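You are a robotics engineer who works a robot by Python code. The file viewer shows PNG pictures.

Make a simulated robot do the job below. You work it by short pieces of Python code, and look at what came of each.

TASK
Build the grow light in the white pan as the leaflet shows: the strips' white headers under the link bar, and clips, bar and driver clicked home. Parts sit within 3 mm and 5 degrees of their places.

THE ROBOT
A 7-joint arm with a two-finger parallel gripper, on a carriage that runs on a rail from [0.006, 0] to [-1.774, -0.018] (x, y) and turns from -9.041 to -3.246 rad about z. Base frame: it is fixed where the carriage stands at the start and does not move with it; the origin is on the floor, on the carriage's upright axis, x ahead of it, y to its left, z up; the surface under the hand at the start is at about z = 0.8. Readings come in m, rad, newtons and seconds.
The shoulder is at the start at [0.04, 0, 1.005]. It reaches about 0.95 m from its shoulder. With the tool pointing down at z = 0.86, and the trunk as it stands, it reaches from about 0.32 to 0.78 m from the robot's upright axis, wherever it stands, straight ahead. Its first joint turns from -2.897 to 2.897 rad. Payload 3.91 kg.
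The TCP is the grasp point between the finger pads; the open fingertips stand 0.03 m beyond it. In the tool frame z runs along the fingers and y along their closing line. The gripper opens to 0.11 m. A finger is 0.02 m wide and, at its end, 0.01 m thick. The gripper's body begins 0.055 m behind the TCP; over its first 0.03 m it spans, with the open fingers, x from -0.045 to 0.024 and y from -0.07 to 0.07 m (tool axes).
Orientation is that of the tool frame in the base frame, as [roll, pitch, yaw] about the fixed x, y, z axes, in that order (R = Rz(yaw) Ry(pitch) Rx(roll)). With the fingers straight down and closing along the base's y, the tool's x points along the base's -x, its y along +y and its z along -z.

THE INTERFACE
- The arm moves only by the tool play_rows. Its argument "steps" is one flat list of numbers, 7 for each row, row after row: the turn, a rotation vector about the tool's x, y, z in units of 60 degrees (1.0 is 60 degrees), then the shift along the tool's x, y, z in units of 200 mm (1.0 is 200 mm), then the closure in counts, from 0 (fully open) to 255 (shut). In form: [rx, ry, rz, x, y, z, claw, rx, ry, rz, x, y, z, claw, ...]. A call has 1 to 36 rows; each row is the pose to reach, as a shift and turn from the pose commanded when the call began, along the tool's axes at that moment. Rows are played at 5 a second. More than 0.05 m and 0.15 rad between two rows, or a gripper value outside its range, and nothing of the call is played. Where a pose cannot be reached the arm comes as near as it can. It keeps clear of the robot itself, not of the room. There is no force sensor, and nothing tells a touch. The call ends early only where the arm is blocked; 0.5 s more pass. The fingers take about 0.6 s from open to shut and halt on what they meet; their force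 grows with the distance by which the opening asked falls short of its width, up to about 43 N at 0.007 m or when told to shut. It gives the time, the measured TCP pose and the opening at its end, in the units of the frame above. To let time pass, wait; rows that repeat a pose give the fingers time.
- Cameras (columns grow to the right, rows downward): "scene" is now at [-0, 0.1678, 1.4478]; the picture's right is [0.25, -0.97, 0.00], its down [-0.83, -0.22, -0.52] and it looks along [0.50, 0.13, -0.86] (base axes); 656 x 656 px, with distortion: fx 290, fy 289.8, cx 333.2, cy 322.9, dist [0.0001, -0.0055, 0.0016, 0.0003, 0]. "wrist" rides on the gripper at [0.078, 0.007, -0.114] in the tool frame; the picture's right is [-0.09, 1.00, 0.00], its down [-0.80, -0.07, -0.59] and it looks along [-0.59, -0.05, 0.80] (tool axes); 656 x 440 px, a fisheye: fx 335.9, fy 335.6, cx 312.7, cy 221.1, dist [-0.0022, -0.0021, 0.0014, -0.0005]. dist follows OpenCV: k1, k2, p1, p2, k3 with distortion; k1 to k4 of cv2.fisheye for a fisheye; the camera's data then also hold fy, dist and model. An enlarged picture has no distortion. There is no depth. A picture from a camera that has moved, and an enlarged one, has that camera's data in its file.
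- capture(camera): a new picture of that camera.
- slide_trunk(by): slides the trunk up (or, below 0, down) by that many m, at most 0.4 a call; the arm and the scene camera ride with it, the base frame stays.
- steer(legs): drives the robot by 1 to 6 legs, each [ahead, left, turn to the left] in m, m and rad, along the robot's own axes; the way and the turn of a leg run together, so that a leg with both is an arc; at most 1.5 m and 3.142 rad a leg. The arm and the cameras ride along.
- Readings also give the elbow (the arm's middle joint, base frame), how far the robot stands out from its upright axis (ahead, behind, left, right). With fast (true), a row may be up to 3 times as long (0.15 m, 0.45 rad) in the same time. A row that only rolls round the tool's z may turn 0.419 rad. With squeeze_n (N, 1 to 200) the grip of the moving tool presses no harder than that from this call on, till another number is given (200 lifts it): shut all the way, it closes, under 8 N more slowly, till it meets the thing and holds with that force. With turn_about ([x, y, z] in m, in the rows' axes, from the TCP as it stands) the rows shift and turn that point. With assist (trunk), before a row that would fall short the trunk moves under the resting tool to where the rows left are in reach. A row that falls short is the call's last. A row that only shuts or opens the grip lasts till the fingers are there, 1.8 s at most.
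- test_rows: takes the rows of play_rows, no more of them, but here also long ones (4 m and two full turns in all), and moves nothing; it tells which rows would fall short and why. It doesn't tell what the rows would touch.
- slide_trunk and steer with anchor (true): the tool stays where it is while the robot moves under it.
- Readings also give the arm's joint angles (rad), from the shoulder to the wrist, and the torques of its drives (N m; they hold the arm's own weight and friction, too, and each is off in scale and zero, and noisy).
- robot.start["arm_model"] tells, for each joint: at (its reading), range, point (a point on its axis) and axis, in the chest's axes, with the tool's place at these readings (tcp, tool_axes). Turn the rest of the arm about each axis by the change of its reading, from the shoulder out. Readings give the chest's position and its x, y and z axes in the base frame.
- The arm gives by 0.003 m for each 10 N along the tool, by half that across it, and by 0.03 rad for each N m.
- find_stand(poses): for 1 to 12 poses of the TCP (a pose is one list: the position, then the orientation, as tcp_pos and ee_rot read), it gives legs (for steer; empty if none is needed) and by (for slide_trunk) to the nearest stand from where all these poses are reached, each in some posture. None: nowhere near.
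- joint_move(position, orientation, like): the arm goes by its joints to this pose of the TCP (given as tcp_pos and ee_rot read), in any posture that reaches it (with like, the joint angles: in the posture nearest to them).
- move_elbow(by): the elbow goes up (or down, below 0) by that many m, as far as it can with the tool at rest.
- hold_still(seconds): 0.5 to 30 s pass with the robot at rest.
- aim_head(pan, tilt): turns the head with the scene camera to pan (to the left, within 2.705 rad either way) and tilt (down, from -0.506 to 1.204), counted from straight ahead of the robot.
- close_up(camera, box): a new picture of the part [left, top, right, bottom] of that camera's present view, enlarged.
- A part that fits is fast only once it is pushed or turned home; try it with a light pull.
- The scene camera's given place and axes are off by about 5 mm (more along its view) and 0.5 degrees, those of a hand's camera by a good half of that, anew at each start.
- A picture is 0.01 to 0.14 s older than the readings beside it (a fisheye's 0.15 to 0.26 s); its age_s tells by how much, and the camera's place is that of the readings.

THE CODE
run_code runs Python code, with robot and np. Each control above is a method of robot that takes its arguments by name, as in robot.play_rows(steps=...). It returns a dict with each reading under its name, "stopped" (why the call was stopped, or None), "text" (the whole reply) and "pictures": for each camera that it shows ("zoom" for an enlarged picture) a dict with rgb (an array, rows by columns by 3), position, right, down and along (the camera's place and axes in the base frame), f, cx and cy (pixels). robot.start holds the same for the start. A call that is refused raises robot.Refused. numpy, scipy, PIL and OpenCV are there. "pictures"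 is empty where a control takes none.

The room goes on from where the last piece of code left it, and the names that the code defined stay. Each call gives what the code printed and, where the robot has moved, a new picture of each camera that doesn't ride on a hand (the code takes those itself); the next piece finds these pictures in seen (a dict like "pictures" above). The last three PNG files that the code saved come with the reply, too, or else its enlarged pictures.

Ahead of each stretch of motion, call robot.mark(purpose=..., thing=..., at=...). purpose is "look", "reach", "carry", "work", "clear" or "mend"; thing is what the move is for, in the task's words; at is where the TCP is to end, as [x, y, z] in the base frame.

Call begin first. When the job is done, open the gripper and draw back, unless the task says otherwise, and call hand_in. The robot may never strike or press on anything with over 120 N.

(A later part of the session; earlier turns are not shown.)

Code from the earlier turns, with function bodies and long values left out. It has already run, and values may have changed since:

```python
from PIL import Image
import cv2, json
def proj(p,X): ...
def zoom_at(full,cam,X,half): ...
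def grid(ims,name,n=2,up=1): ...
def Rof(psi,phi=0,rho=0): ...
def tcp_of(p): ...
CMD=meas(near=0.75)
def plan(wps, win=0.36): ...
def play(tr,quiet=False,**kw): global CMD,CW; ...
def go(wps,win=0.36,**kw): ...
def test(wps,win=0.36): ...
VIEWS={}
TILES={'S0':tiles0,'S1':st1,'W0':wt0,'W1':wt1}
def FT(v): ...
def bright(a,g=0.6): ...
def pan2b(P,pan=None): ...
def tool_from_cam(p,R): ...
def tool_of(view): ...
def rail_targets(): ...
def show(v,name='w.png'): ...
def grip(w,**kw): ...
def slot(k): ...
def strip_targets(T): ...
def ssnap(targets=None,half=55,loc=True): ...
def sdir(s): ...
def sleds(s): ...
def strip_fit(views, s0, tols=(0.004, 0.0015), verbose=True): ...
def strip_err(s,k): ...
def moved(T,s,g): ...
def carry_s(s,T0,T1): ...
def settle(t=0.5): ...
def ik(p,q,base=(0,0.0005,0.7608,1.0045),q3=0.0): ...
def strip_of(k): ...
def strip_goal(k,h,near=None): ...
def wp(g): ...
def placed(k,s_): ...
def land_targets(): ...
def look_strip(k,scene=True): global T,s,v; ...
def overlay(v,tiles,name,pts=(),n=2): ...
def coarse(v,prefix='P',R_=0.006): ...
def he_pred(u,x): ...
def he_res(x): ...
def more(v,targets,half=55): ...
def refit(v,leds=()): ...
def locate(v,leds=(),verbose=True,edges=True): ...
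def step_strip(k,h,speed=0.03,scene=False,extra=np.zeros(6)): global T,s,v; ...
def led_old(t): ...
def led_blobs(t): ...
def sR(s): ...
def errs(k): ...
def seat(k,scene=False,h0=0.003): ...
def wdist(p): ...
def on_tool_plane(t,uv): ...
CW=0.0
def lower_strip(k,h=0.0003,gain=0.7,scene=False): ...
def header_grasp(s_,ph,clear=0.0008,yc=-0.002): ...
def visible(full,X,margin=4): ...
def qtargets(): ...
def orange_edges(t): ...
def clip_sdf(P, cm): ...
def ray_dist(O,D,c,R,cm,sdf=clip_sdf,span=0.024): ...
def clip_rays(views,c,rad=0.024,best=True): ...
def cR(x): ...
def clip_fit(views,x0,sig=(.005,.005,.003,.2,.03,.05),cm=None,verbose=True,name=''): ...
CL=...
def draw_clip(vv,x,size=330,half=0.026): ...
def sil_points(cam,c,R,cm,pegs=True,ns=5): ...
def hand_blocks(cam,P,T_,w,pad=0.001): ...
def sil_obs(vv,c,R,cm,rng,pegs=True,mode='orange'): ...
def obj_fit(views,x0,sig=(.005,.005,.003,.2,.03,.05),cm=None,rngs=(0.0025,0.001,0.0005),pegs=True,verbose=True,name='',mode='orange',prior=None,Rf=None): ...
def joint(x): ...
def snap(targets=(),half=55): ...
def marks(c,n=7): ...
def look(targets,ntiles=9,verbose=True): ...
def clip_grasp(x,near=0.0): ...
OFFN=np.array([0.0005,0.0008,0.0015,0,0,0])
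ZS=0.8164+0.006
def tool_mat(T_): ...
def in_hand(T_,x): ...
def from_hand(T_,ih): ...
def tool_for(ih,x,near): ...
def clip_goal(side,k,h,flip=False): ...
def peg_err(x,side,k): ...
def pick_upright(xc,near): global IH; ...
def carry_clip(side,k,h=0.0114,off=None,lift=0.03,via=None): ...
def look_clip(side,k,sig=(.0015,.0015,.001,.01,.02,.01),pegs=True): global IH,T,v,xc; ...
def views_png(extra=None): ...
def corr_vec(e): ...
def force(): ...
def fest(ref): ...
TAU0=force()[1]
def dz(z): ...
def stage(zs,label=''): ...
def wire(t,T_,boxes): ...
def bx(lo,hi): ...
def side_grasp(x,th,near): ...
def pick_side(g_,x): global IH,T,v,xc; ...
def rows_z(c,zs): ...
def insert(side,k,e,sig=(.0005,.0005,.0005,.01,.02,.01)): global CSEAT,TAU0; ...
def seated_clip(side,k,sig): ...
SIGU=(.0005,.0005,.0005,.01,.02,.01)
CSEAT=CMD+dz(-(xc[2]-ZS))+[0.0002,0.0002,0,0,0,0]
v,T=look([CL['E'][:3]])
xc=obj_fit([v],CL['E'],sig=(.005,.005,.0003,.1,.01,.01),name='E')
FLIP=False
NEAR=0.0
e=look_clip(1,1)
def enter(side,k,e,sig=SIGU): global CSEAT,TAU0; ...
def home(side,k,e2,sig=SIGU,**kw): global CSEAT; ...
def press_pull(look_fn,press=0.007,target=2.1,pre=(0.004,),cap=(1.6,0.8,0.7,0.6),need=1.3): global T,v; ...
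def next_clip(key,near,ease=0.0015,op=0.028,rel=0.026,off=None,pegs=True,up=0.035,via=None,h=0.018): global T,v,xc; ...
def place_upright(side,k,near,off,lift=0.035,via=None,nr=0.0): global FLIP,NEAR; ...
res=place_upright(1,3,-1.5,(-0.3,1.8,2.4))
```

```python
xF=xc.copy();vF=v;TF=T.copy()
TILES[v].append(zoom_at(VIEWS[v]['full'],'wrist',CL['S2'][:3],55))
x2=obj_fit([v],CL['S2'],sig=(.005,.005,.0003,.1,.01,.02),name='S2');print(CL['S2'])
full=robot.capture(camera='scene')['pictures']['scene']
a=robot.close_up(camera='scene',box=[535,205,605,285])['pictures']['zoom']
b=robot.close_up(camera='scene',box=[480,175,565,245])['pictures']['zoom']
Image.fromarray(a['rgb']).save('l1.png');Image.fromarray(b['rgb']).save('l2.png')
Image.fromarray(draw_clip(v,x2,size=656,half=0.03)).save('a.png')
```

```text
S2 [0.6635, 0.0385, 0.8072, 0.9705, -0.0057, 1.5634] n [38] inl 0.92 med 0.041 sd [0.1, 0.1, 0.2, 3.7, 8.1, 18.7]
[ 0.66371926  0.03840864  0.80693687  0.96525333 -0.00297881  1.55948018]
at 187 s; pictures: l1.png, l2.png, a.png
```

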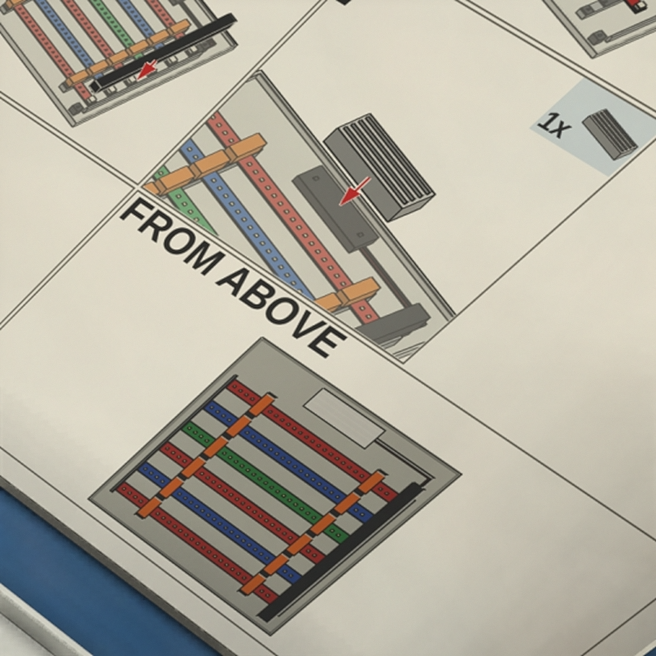

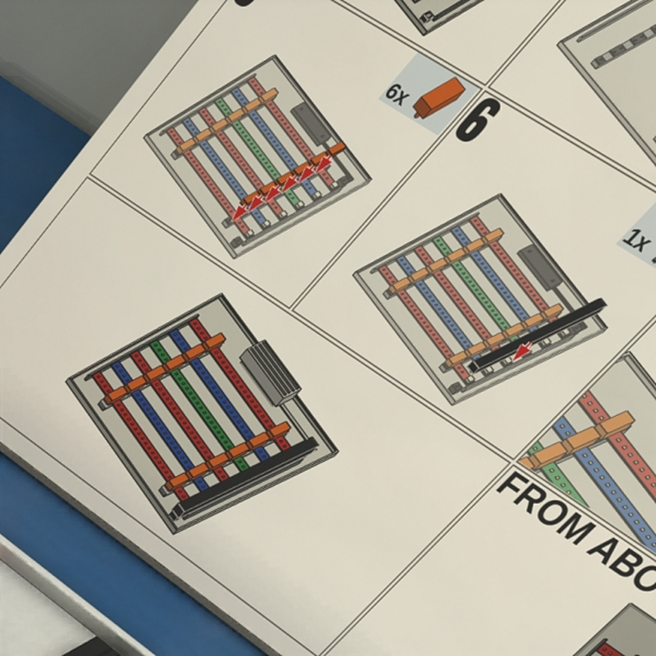

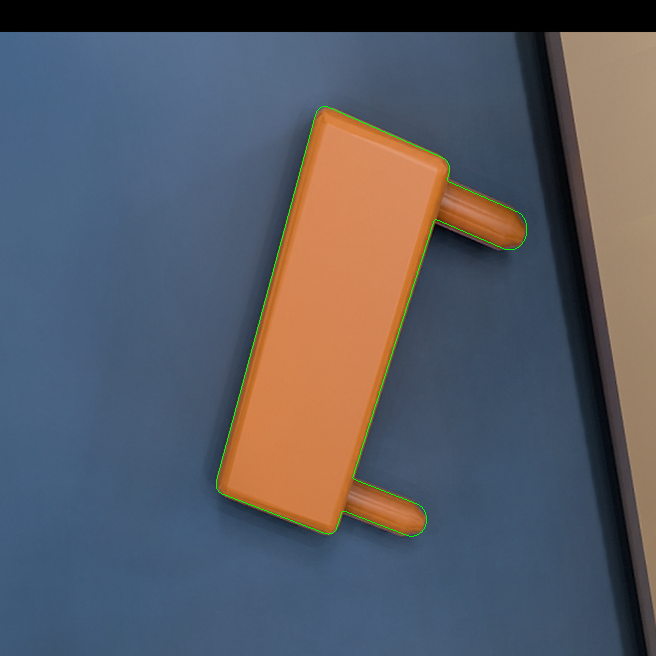

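```python
CL['S2']=x2;xc=xF;v=vF;T=TF
res=place_upright(1,4,1.4,(0.0,2.0,2.6));print(res)
```

```text
grip 0.013
W84 edges 20 pts 55 res mm 0.047 tool [0.417, 0.4582, 0.8323, 0.01, 0.0057, 0.0] -cmd [-1.6  0.6  2.7 -1.9  5.7  0. ] d-d0 [-0.7  0.2  0.3 -0.6 -2.6  1.9]
  clip [0.4158, 0.4582, 0.8321, 0.0125, 0.0117, -0.0085] n [13] inl 1.00 med 0.071 sd [0.3, 0.1, 0.5, 9.3, 18.1, 8.8]
  in hand mm [1.25 0.05 0.18] tau [-0.66, -21.72, -2.34, -6.78, 0.0, -0.04, 0.01]
  pegs (u,v,height over holes) mm [[-2.98, -1.44, 1.55], [-2.98, -1.43, 1.25]] body over seat 9.70 tilt [12. -8.]
T-CMD [-1.6  0.6  2.7 -1.9  5.7  0. ]
W85 edges 22 pts 60 res mm 0.048 tool [0.4205, 0.4597, 0.8316, 0.01, 0.0056, -0.0] -cmd [-1.   0.7  4.9 -1.5  5.6 -0. ] d-d0 [-0.5 -1.1 -0.6  0.7 -3.   0.2]
  clip [0.4193, 0.4597, 0.8314, 0.015, 0.021, -0.0157] n [13] inl 1.00 med 0.039 sd [0.2, 0.1, 0.3, 8.7, 15.8, 8.4]
  in hand mm [1.15 0.06 0.25] tau [-0.92, -18.12, -1.8, -5.12, 0.09, -0.39, 0.05]
  pegs (u,v,height over holes) mm [[0.47, -0.1, 0.94], [0.47, -0.03, 0.41]] body over seat 8.97 tilt [ 21. -16.]
  force [ 0.85  1.45 -7.7 ] T-CMD [-1.   0.7  4.9 -1.5  5.6 -0. ]
('check2', array([[ 0.47249297, -0.10095741,  0.93651833],
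       [ 0.46685961, -0.02537726,  0.41123375]]))
at 194 s; pictures: scene, w.png, a.png
```

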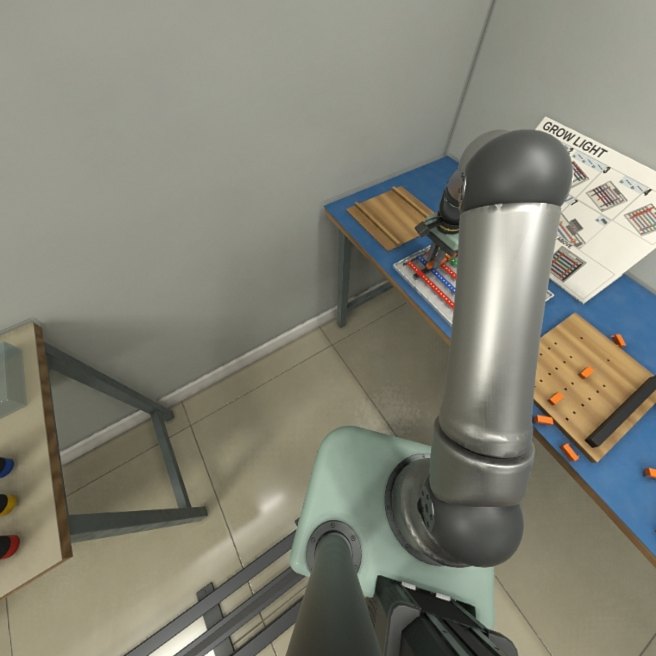

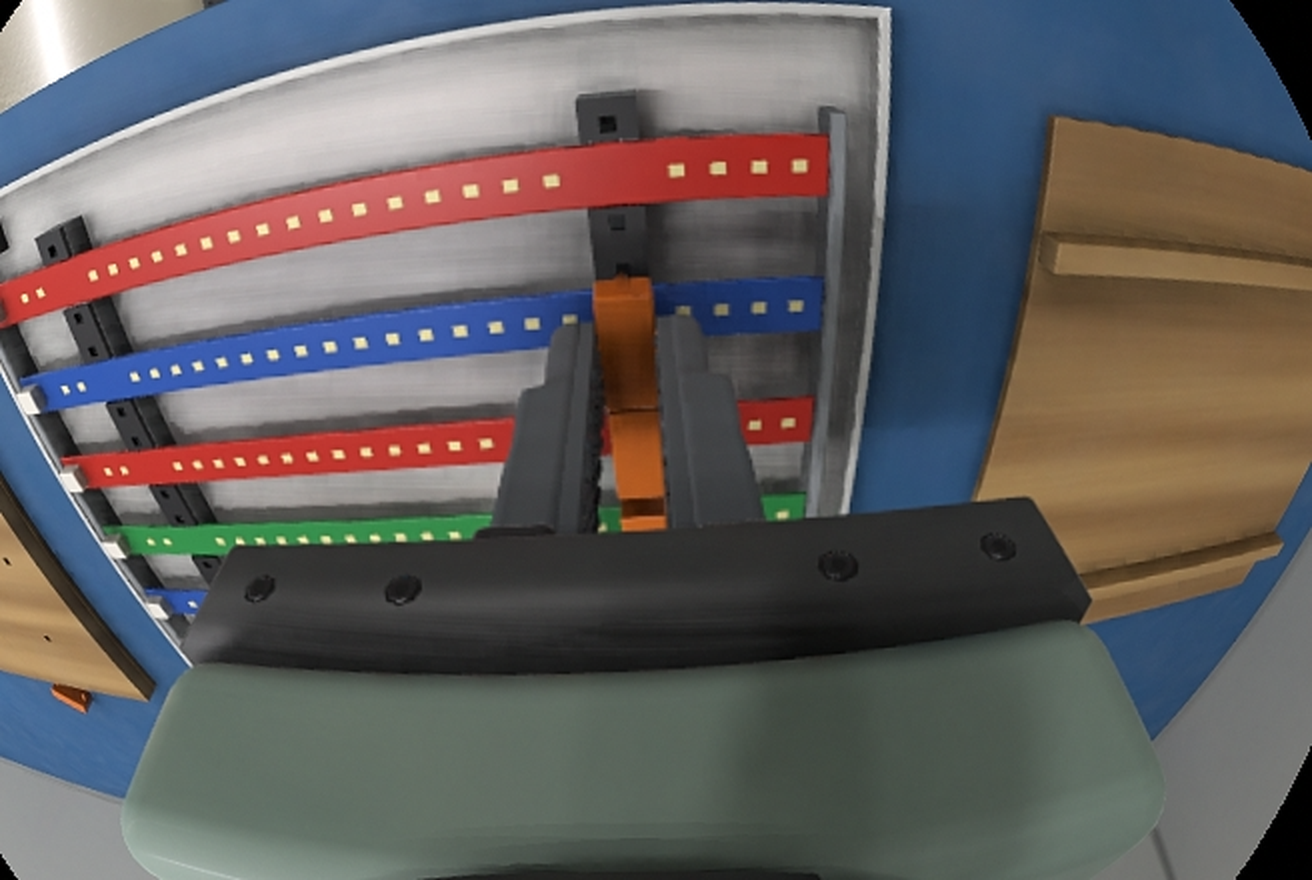

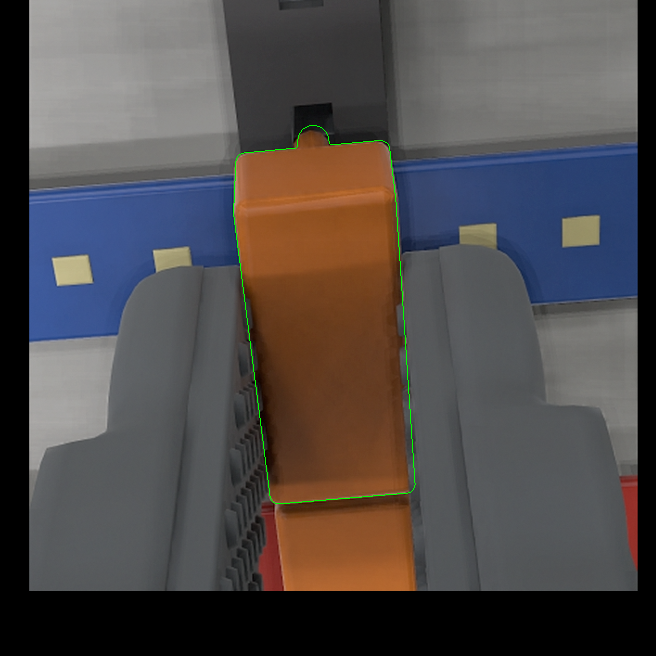

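```python
robot.mark(purpose='mend',thing='clip',at=list(tcp_of(CMD+np.array([-0.0011,0,0,0,0,0]))))
c=CMD+np.array([-0.0011,0,0,0,0,0])
play(rows_z(c,(0.001,0.0)),quiet=True);F1=fest(TAU0);settle();F=(F1+fest(TAU0))/2
e2=look_clip(1,4,sig=SIGU,pegs=False);print(F,'T-CMD',((T-CMD)*1000).round(1));views_png()
```

```text
W86 edges 22 pts 63 res mm 0.047 tool [0.4198, 0.4597, 0.8311, 0.0099, 0.0072, 0.0014] -cmd [-0.6  0.7  4.4 -1.6  7.2  1.4] d-d0 [ 0.6 -2.4  1.7  2.5 -3.9 -0.7]
  clip [0.4187, 0.4598, 0.8309, 0.0162, 0.0275, -0.0195] n [13] inl 1.00 med 0.024 sd [0.2, 0.1, 0.3, 8.7, 15.6, 8.3]
  in hand mm [1.15 0.09 0.25] tau [-1.3, -21.54, -2.22, -7.11, 0.0, -0.06, 0.09]
  pegs (u,v,height over holes) mm [[-0.29, -0.11, 0.53], [-0.3, -0.0, -0.16]] body over seat 8.47 tilt [ 27. -19.]
[-1.15 -0.15 -3.1 ] T-CMD [-0.6  0.7  4.4 -1.6  7.2  1.4]
at 195 s; pictures: scene, w.png, a.png
```

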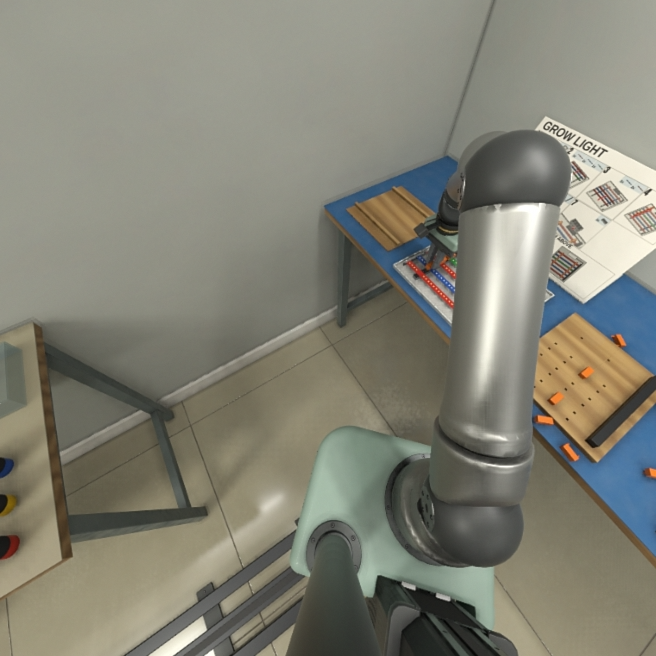

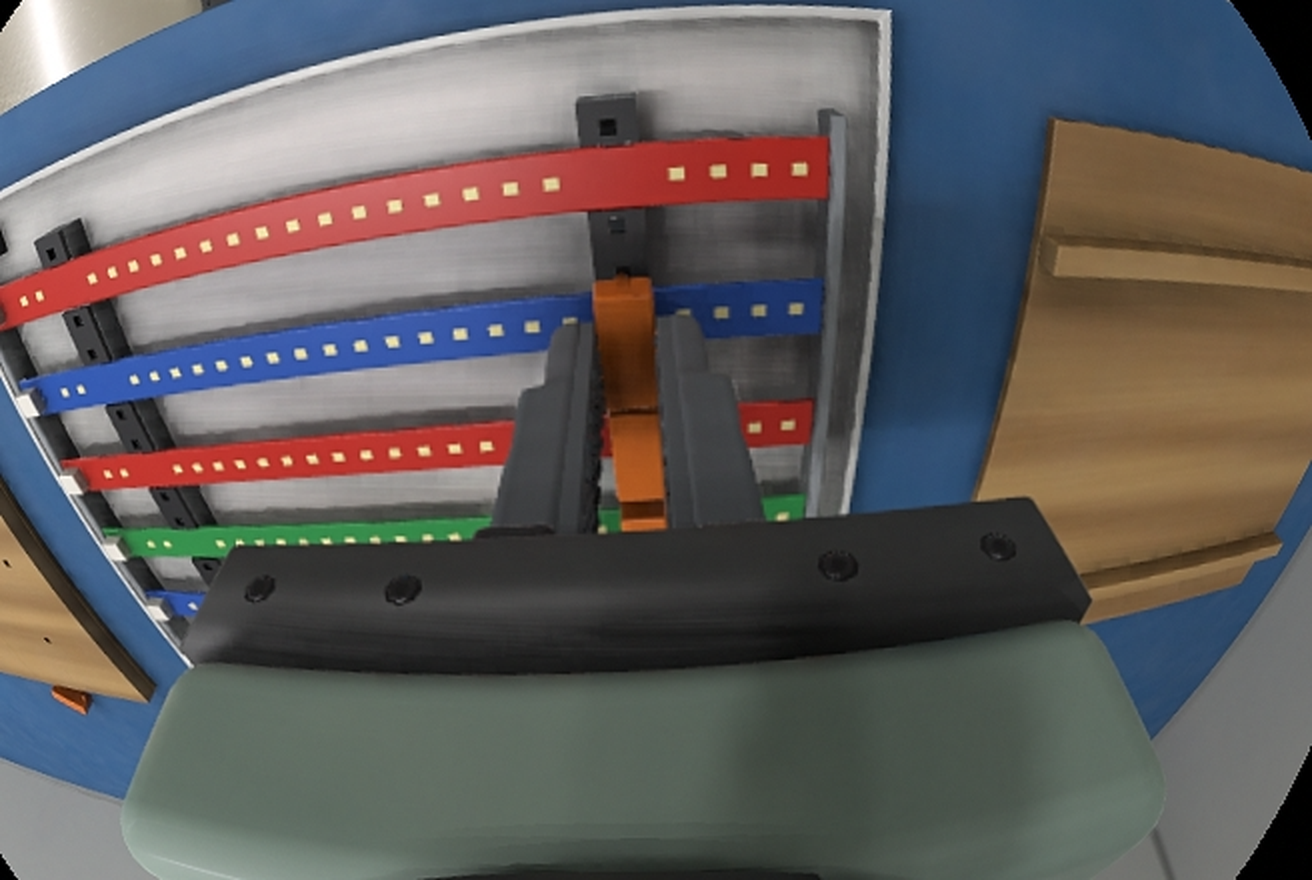

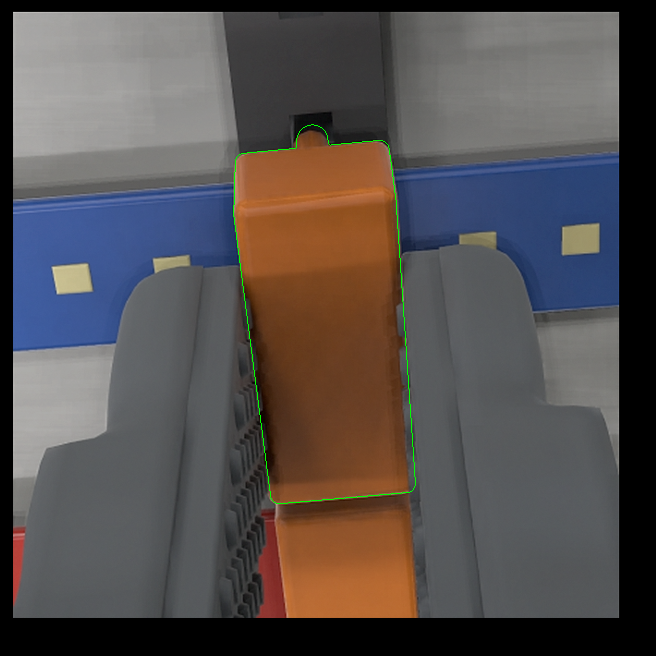

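```python
def crop(vv,X,half=0.008,size=440,gam=0.6):
    best=None
    for t in FT(vv):
        dep=(X-t['position'])@t['along']
        if dep<0.03: continue
        u=proj(t,X);m=min(u.min(),(655-u).min())*dep/t['f'];sc_=min(m,half)*1000+t['f']*1e-4
        if best is None or sc_>best[0]: best=(sc_,t,u,dep)
    _,t,u,dep=best;k=size/2/(half*t['f']/dep)
    M=np.array([[k,0,size/2-k*u[0]],[0,k,size/2-k*u[1]]])
    return cv2.warpAffine(bright(t['rgb'],gam),M,(size,size),flags=cv2.INTER_CUBIC)
grid([crop('W%d'%i,pan2b([slot(4)-0.0125,0.09,0.8164])) for i in (84,85,86)]+[crop('W71',pan2b([slot(1)-0.0125,0.09,0.8164])),crop('W72',pan2b([slot(1)-0.0125,0.09,0.8164])),crop('W78',pan2b([slot(3)-0.0125,0.09,0.8164]))],'a.png',n=3)
```

```text
at 195 s; pictures: a.png
```

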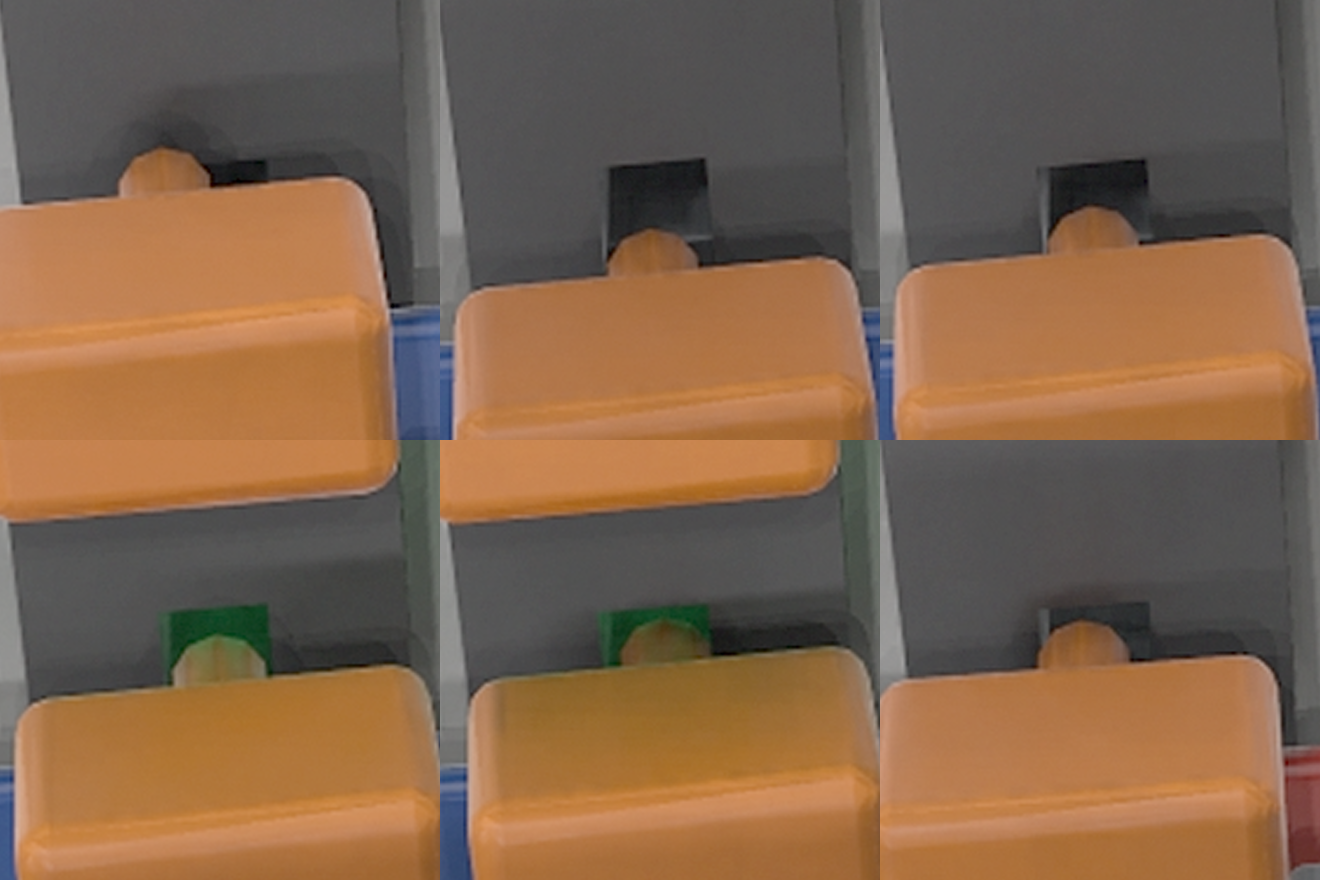

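```python
c=CMD+np.array([-0.0008,0,0,0,0,0])
robot.mark(purpose='mend',thing='clip',at=list(tcp_of(c)))
play(rows_z(c,(0.0,)),quiet=True);F1=fest(TAU0);settle();F=(F1+fest(TAU0))/2
e2=look_clip(1,4,sig=SIGU,pegs=False);print(F,'T-CMD',((T-CMD)*1000).round(1))
Image.fromarray(crop(v,pan2b([slot(4)-0.0125,0.09,0.8164]))).save('a.png')
```

```text
W87 edges 21 pts 56 res mm 0.047 tool [0.4188, 0.4602, 0.8282, 0.0106, 0.0057, -0.0005] -cmd [-0.8  1.1  1.4 -0.9  5.7 -0.5] d-d0 [ 0.  -1.9 -1.4  0.3 -1.8 -0.4]
  clip [0.4177, 0.4602, 0.8279, 0.0177, 0.035, -0.0252] n [13] inl 1.00 med 0.031 sd [0.2, 0.1, 0.3, 8.7, 15.5, 8.1]
  in hand mm [1.15 0.07 0.25] tau [-0.69, -21.76, -2.19, -7.11, 0.01, -0.07, 0.03]
  pegs (u,v,height over holes) mm [[-1.36, 0.25, -2.35], [-1.37, 0.39, -3.23]] body over seat 5.49 tilt [ 35. -25.]
[0.   0.3  0.35] T-CMD [-0.8  1.1  1.4 -0.9  5.7 -0.5]
at 195 s; pictures: scene, a.png
```

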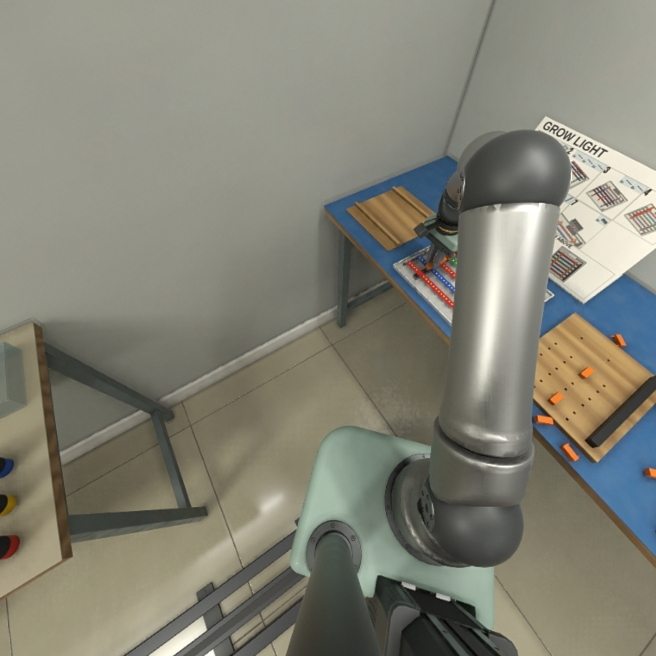

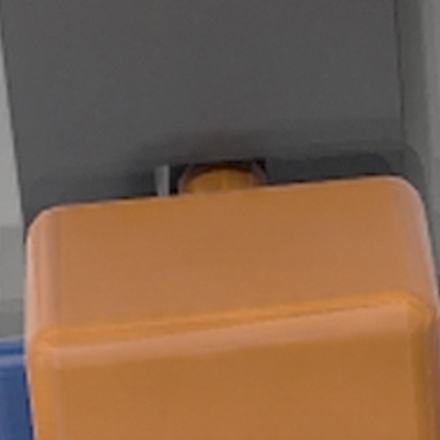

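```python
IH=(np.array([0.0006,0.00007,0.0011]),Rof(0).T)
CSEAT=CMD+np.array([0.0003,-0.0002,-0.0048,0,0,0])
robot.mark(purpose='work',thing='clip',at=list(tcp_of(CSEAT)))
res=press_pull(lambda:seated_clip(1,4,(.0005,.0005,.0005,.005,.004,.005)),pre=(0.003,));print(res);views_png()
```

```text
W88 edges 21 pts 52 res mm 0.049 tool [0.4189, 0.4597, 0.824, 0.0105, 0.0041, -0.0012] -cmd [-1.1  0.9  2.7 -1.   4.1 -1.2] d-d0 [-0.2 -1.2 -1.5  0.8 -3.   1.6]
  clip [0.4181, 0.4597, 0.8233, 0.0116, -0.0045, -0.0031] n [13] inl 0.92 med 0.081 sd [0.2, 0.1, 0.4, 4.8, 4.0, 4.8]
  in hand mm [0.8  0.01 0.73] tau [-0.92, -20.38, -2.03, -7.31, 0.14, -0.7, 0.03]
  pegs (u,v,height over holes) mm [[-0.43, 0.12, -7.47], [-0.43, 0.11, -7.36]] body over seat 0.89 tilt [-5. -3.]
  press [  3.4   3.6 -16.7] k 2.2 N/mm eased [ 1.85  2.3  -2.5 ]
not seated
at 198 s; pictures: scene, w.png, a.png
```

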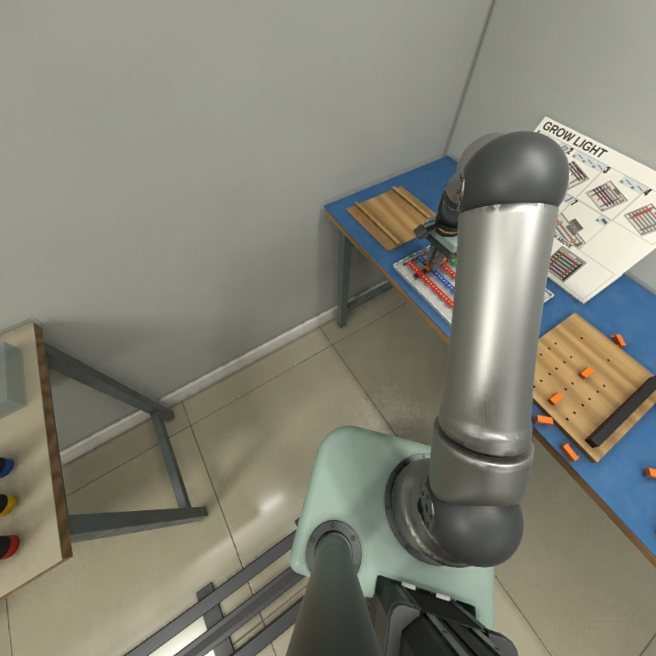

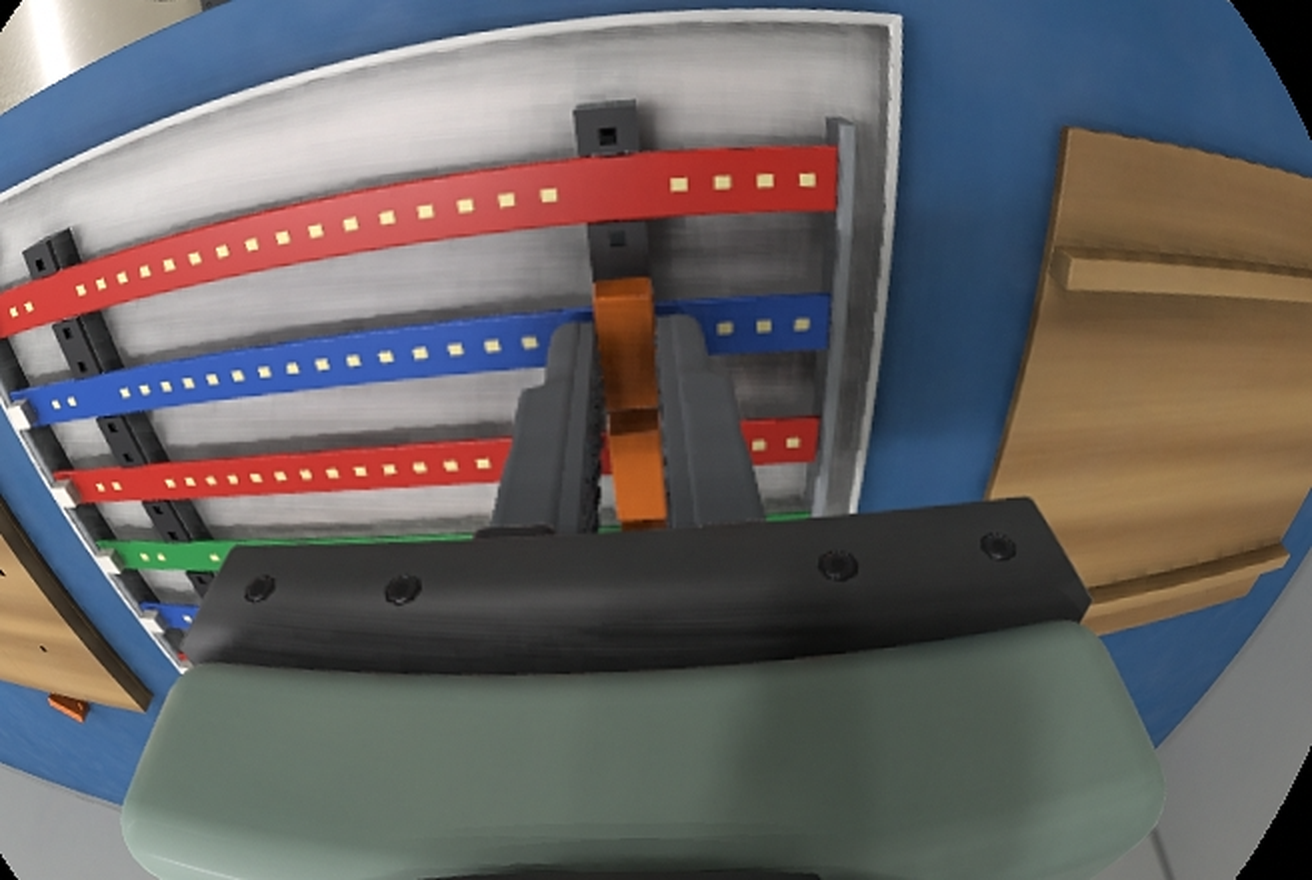

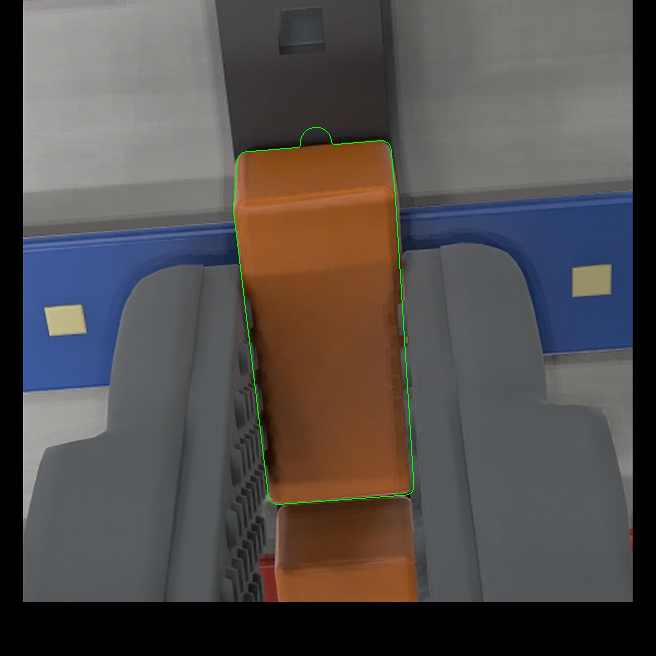

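```python
def pull_only(F,kk=2.2,z=-0.0006,target=2.1,cap=(1.6,0.8,0.7,0.6),need=1.3):
    global v,T
    z_ref=T[2]
    for cp in cap:
        step=float(np.clip((target-F[2])/kk,0.3,cp))/1000;z+=step
        play(rows_z(CSEAT,(z,)),quiet=True);F1=fest(TAU0);settle();F=(F1+fest(TAU0))/2
        v,T=look([CMD[:3]],ntiles=5,verbose=False);rise=(T[2]-z_ref)*1000
        print('  pull cmd %.1f'%(z*1000),'force',F.round(1),'rise %.2f'%rise,'xy',(T[:2]*1000).round(1))
        if rise>0.45: return False
        if F[2]>need: return True
print(pull_only(np.array([1.85,2.3,-2.5])))
```

```text
pull cmd 1.0 force [ 2.  -0.9  2.6] rise 0.04 xy [418.9 459.7]
True
at 199 s; pictures: scene, 1436_zoom.png, 1437_zoom.png, 1438_zoom.png
```

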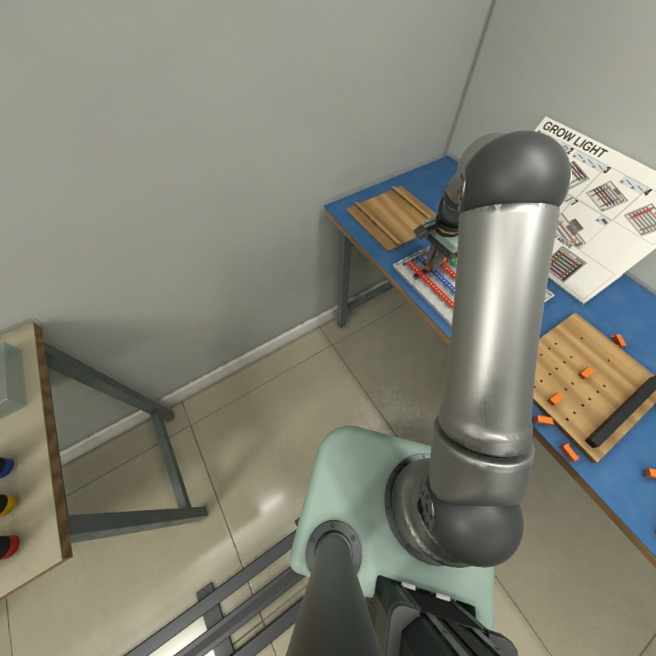

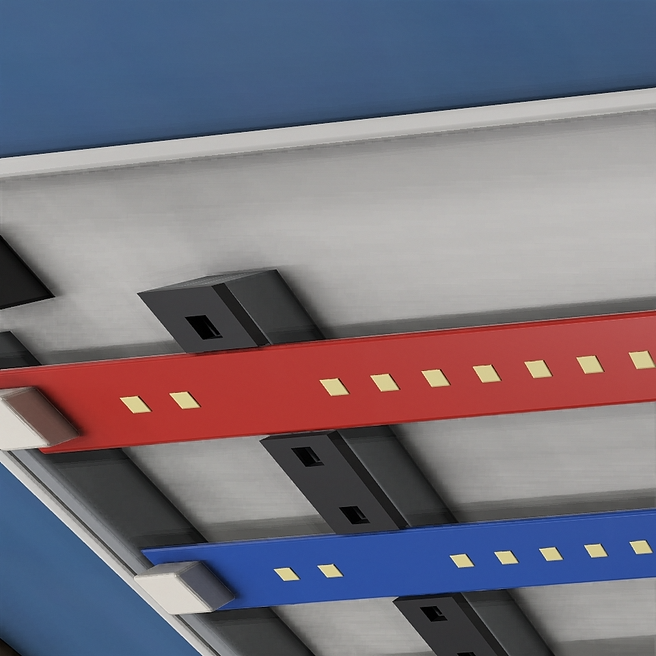

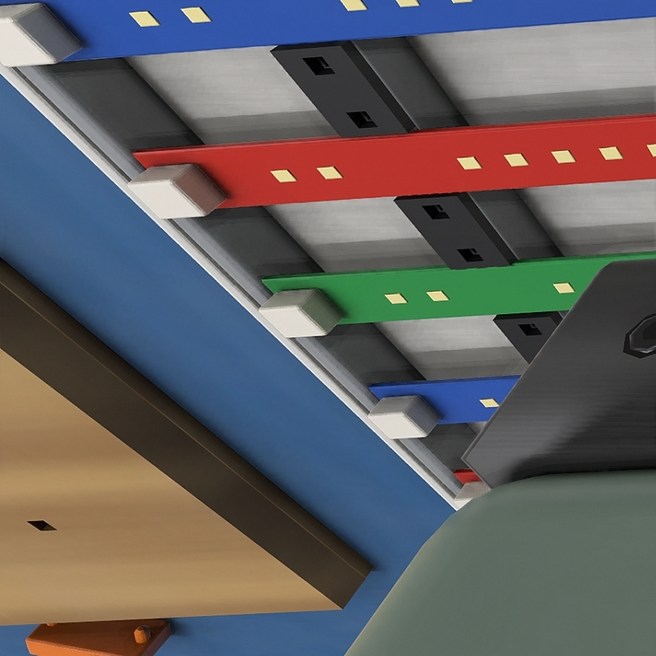

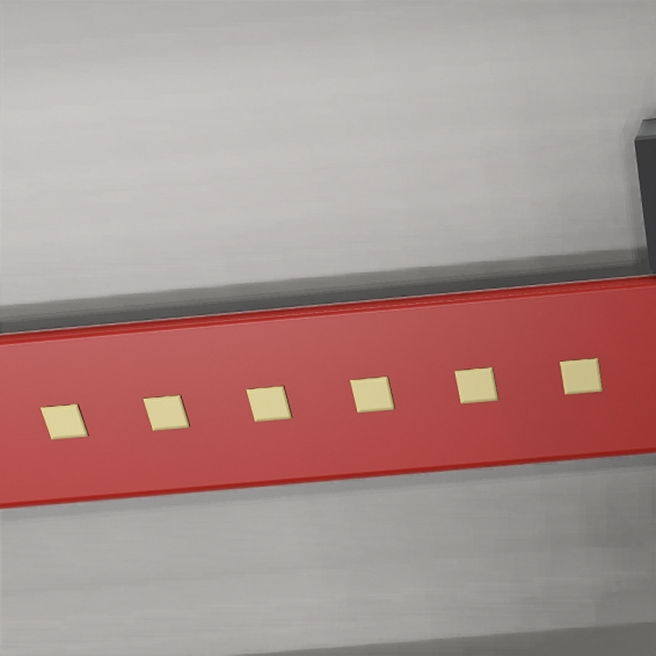

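```python
SIGT=(.0012,.0012,.0008,.006,.005,.005)
def held_fit(T_,ih,sig,pegs,bias=0.00065):
    cam=FT(v)[0]['position'];x0=from_hand(T_,ih);u_=x0[:3]-cam;u_/=np.linalg.norm(u_)
    xp=x0.copy();xp[:3]-=bias*u_
    x1=obj_fit([v],xp,sig=sig,pegs=pegs,rngs=(0.0018,0.0008,0.0004),name='  clip')
    if x1 is None: return x0,u_
    x1[:3]+=bias*u_;return x1,u_
def look_up(side,k,first=False,pegs=True):
    # upright clip in hand: depth along the line of sight is fixed at the first look
    global v,T,IH,xc
    x0=from_hand(CMD+OFFN,IH)
    v,T=look([x0[:3]]+[pan2b([slot(k)+a,side*0.09,0.816]) for a in(-0.045,0.045)])
    x0=from_hand(T,IH);x1,u_=held_fit(T,IH,SIGT,pegs)
    dd=x1[:3]-x0[:3];al=dd@u_
    x1[:3]-=u_*al*(0.4 if first else 0.85)
    IH=(in_hand(T,x1)[0],Rof(0).T);xc=from_hand(T,IH)
    print('  in hand mm',(IH[0]*1000).round(2),'along-ray diff %.2f'%(al*1000),'T-CMD',((T-CMD)*1000).round(1))
    return peg_err(xc,side,k)
def pick_up2(x,near):
    global IH,v,T
    g_=clip_grasp(x,near);g_[2]-=0.0004;d=g_-T;d[3:]*=0.6
    tr=list(plan([(CMD+d,None,0.06)],0.2));tr.append(np.r_[tr[-1][:6],0.0])
    r=play(tr,squeeze_n=200,quiet=True);print('grip',r['grip_width'])
    v,T=look([x[:3]]);xx=x.copy();xx[3]=T[3];xx[4:]=0
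    ih=in_hand(T,xx)[0];ih[1]=0;IH=(ih,Rof(0).T);print('  in hand at pick',(ih*1000).round(2))
    return 0.011<r['grip_width']<0.015
def enter2(side,k,e):
    global TAU0,CSEAT
    TAU0=force()[1];d,hh=corr_vec(e);c=CMD+d;CSEAT=c+dz(-(xc[2]-ZS))
    robot.mark(purpose='work',thing='clip',at=list(tcp_of(CSEAT)))
    play(rows_z(CSEAT,(min(max(xc[2]-ZS-0.001,0.0095),0.0108),0.0064)),quiet=True);F1=fest(TAU0);settle();F=(F1+fest(TAU0))/2
    e2=look_up(side,k,pegs=False);print('  force',F)
    return e2,F
def seated2(side,k):
    look_up(side,k,pegs=False);return bool(xc[2]-ZS<0.0009)
def home2(side,k,e2,**kw):
    global CSEAT
    d,hh=corr_vec(e2);d[3]=0
    CSEAT=CMD+d*0.6+dz(-(xc[2]-ZS))
    return press_pull(lambda:seated2(side,k),**kw)
def place_upright(side,k,near,off,lift=0.035,via=None,nr=0.0):
    global FLIP,NEAR,e,e2
    ok=pick_up2(xc,near);assert ok
    FLIP=False;NEAR=nr
    carry_clip(side,k,h=0.0118,lift=lift,off=np.r_[np.array(off)/1000,0,0,0],via=via)
    e=look_up(side,k,first=True)
    if np.abs(e[:,:2]).max()>4 or not 0.8<e[:,2].mean()<6.5: views_png();return 'check'
    e2,F=enter2(side,k,e)
    if np.abs(e2[:,:2]).max()>1.0 or F[2]<-2.5 or e2[:,2].max()>-0.9: views_png();return 'check2',e2
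    res=home2(side,k,e2);views_png();return res
next_clip('B',0.2,ease=0.0012,off=np.array([0.001,0.002,0.001,0,0,0]))
```

```text
W90 edges 7 pts 50 res mm 0.052 tool [0.3355, 0.0974, 0.8307, 0.2113, 0.0007, 0.0024] -cmd [ 0.2  2.3  0.5 -1.5  0.7  2.4] d-d0 [ 0.4 -0.3 -0.8  0.2 -2.8 -0.1]
B [0.3356, 0.0971, 0.8149, 0.2114, 0.0096, -0.0454] n [29] inl 0.93 med 0.083 sd [0.1, 0.1, 0.3, 3.7, 9.6, 9.2]
T-CMD [ 0.2  2.3  0.5 -1.5  0.7  2.4]
at 203 s; pictures: scene, w.png, a.png
```

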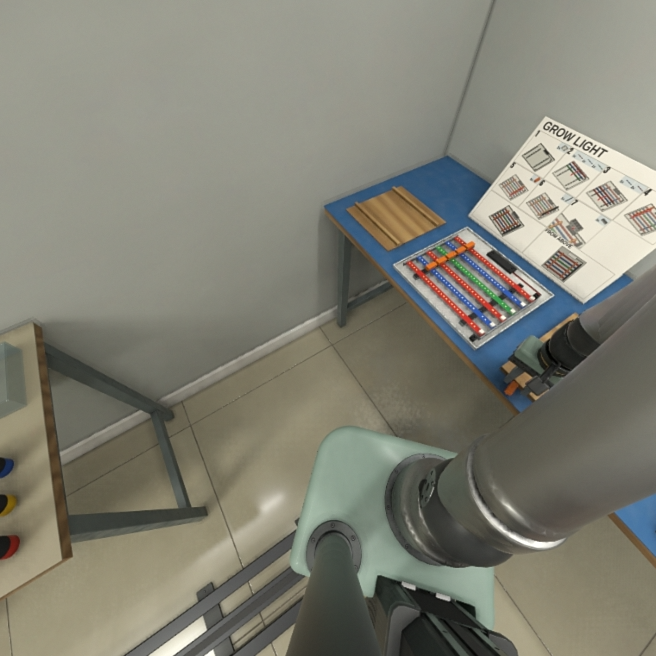

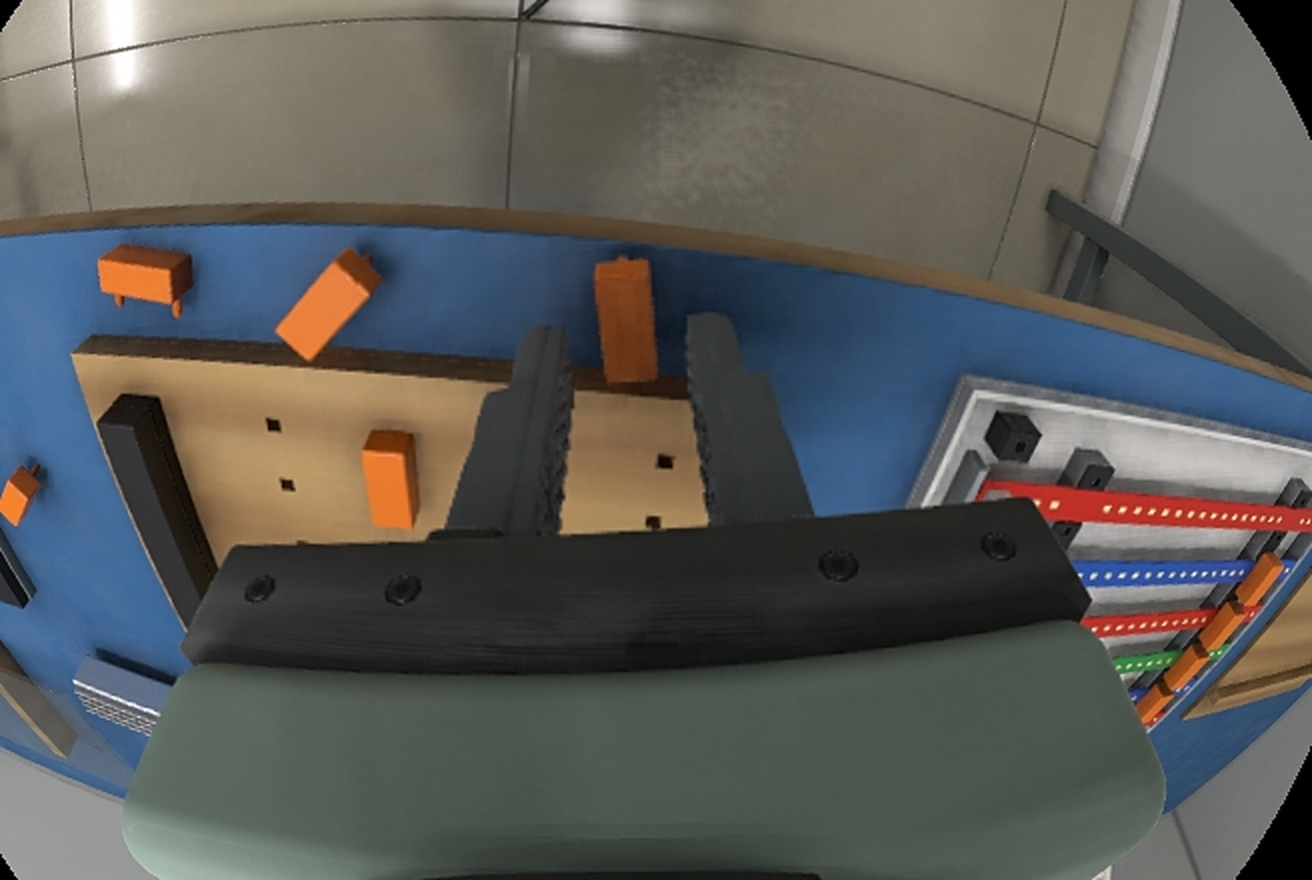

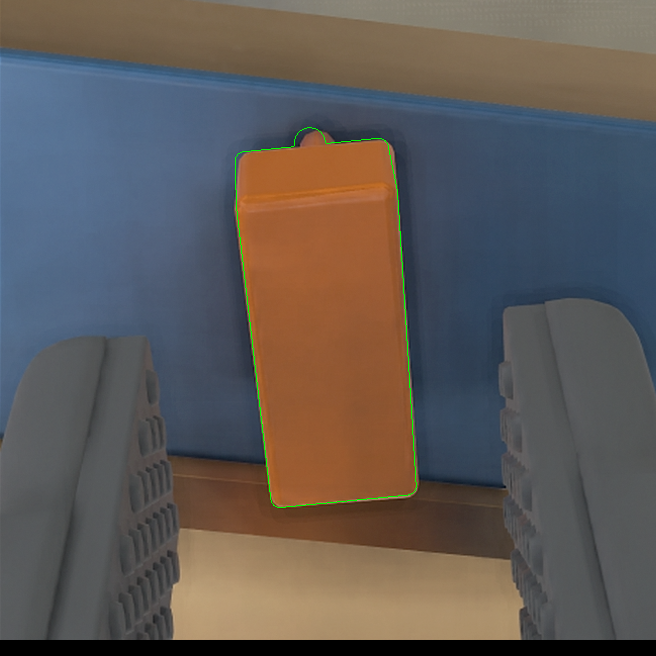

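```python
def on_table(x,z=0.8143):
    cam=FT(v)[0]['position'];u_=x[:3]-cam;x=x.copy();x[:3]+=u_*(z-x[2])/u_[2];return x
# free extra tiles of the other parts from this view
full=VIEWS[v]['full']
for X in [CL['S3'][:3],CL['C'][:3],CL['H'][:3],(0.385,-0.068,0.825),(0.44,-0.068,0.825),(0.60,-0.17,0.82)]: TILES[v].append(zoom_at(full,'wrist',np.array(X),55))
VB=v
for k_ in ('S3','C'): print(CL[k_].round(4));obj_fit([v],CL[k_],sig=(.005,.005,.0003,.1,.01,.02),name=k_)
xc=on_table(xc);print(xc.round(4))
res=place_upright(1,5,0.2,(-0.3,1.6,2.5));print(res)
```

```text
[ 0.3338 -0.056   0.8079  1.4426 -0.0129 -1.5638]
S3 [0.3334, -0.0554, 0.8077, 1.4504, -0.0107, -1.5875] n [39] inl 1.00 med 0.059 sd [0.1, 0.2, 0.3, 5.9, 5.7, 9.0]
[ 0.3391  0.0135  0.8148 -0.7487  0.0033  0.0332]
C [0.3384, 0.0142, 0.8148, -0.7507, 0.0079, 0.0069] n [31] inl 1.00 med 0.028 sd [0.1, 0.1, 0.2, 3.1, 8.4, 6.9]
[ 0.3359  0.0972  0.8143  0.2114  0.0096 -0.0454]
grip 0.0129
W91 edges 10 pts 45 res mm 0.058 tool [0.336, 0.0964, 0.8124, 0.2107, -0.0009, 0.0024] -cmd [ 0.2  1.6  0.6 -2.1 -0.4  3.9] d-d0 [ 0.1  0.4 -0.1  0.6 -1.1  0. ]
  in hand at pick [-0.12  0.   -1.88]
W92 edges 16 pts 45 res mm 0.068 tool [0.3811, 0.458, 0.8316, 0.0166, -0.0045, -0.0008] -cmd [ 0.4  0.5  1.7  4.7 -4.5 -0.8] d-d0 [-0.1 -0.5 -0.4 -0.1 -2.  -0.3]
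  clip [0.3811, 0.4582, 0.8341, 0.0146, 0.0051, 0.0005] n [13] inl 0.77 med 0.114 sd [0.2, 0.1, 0.4, 5.8, 5.0, 4.9]
  in hand mm [-0.27  0.16 -1.94] along-ray diff 0.03 T-CMD [ 0.4  0.5  1.7  4.7 -4.5 -0.8]
  pegs (u,v,height over holes) mm [[0.76, -0.98, 2.85], [0.76, -0.87, 2.73]] body over seat 11.09 tilt [ 5. -1.]
W93 edges 14 pts 41 res mm 0.063 tool [0.3807, 0.4591, 0.8276, 0.0075, -0.0046, -0.002] -cmd [ 0.7  0.7  2.5 -1.2 -4.6 -2. ] d-d0 [ 1.1 -1.4 -0.1 -1.1 -1.   0.9]
  clip [0.3807, 0.4593, 0.83, 0.0059, 0.0052, -0.0008] n [13] inl 0.77 med 0.109 sd [0.2, 0.1, 0.4, 5.8, 5.0, 4.9]
  in hand mm [-0.26  0.17 -1.92] along-ray diff 0.09 T-CMD [ 0.7  0.7  2.5 -1.2 -4.6 -2. ]
  pegs (u,v,height over holes) mm [[0.31, 0.23, -1.14], [0.31, 0.12, -1.25]] body over seat 7.10 tilt [ 5. -2.]
  force [ 0.35  1.35 -0.  ]
W94 edges 14 pts 41 res mm 0.058 tool [0.38, 0.4587, 0.8208, 0.008, 0.0024, -0.0029] -cmd [ 0.2  0.4  3.4 -0.7  2.4 -2.9] d-d0 [ 0.6 -1.7 -1.5 -1.3 -1.3  0.3]
  clip [0.3803, 0.4586, 0.8228, 0.0064, -0.002, -0.0008] n [13] inl 0.92 med 0.041 sd [0.2, 0.1, 0.4, 5.7, 4.9, 4.8]
  in hand mm [-0.35 -0.07 -1.88] along-ray diff 0.59 T-CMD [ 0.2  0.4  3.4 -0.7  2.4 -2.9]
  pegs (u,v,height over holes) mm [[-0.21, -0.48, -8.02], [-0.21, -0.58, -7.96]] body over seat 0.31 tilt [-2. -3.]
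  press [ -0.4   3.1 -14.6] k 1.9 N/mm eased [-1.85  4.35 -2.2 ]
  pull cmd 1.0 force [-4.2  1.5  3.2] rise 0.07 xy [379.9 458.7]
True
at 213 s; pictures: scene, w.png, a.png
```

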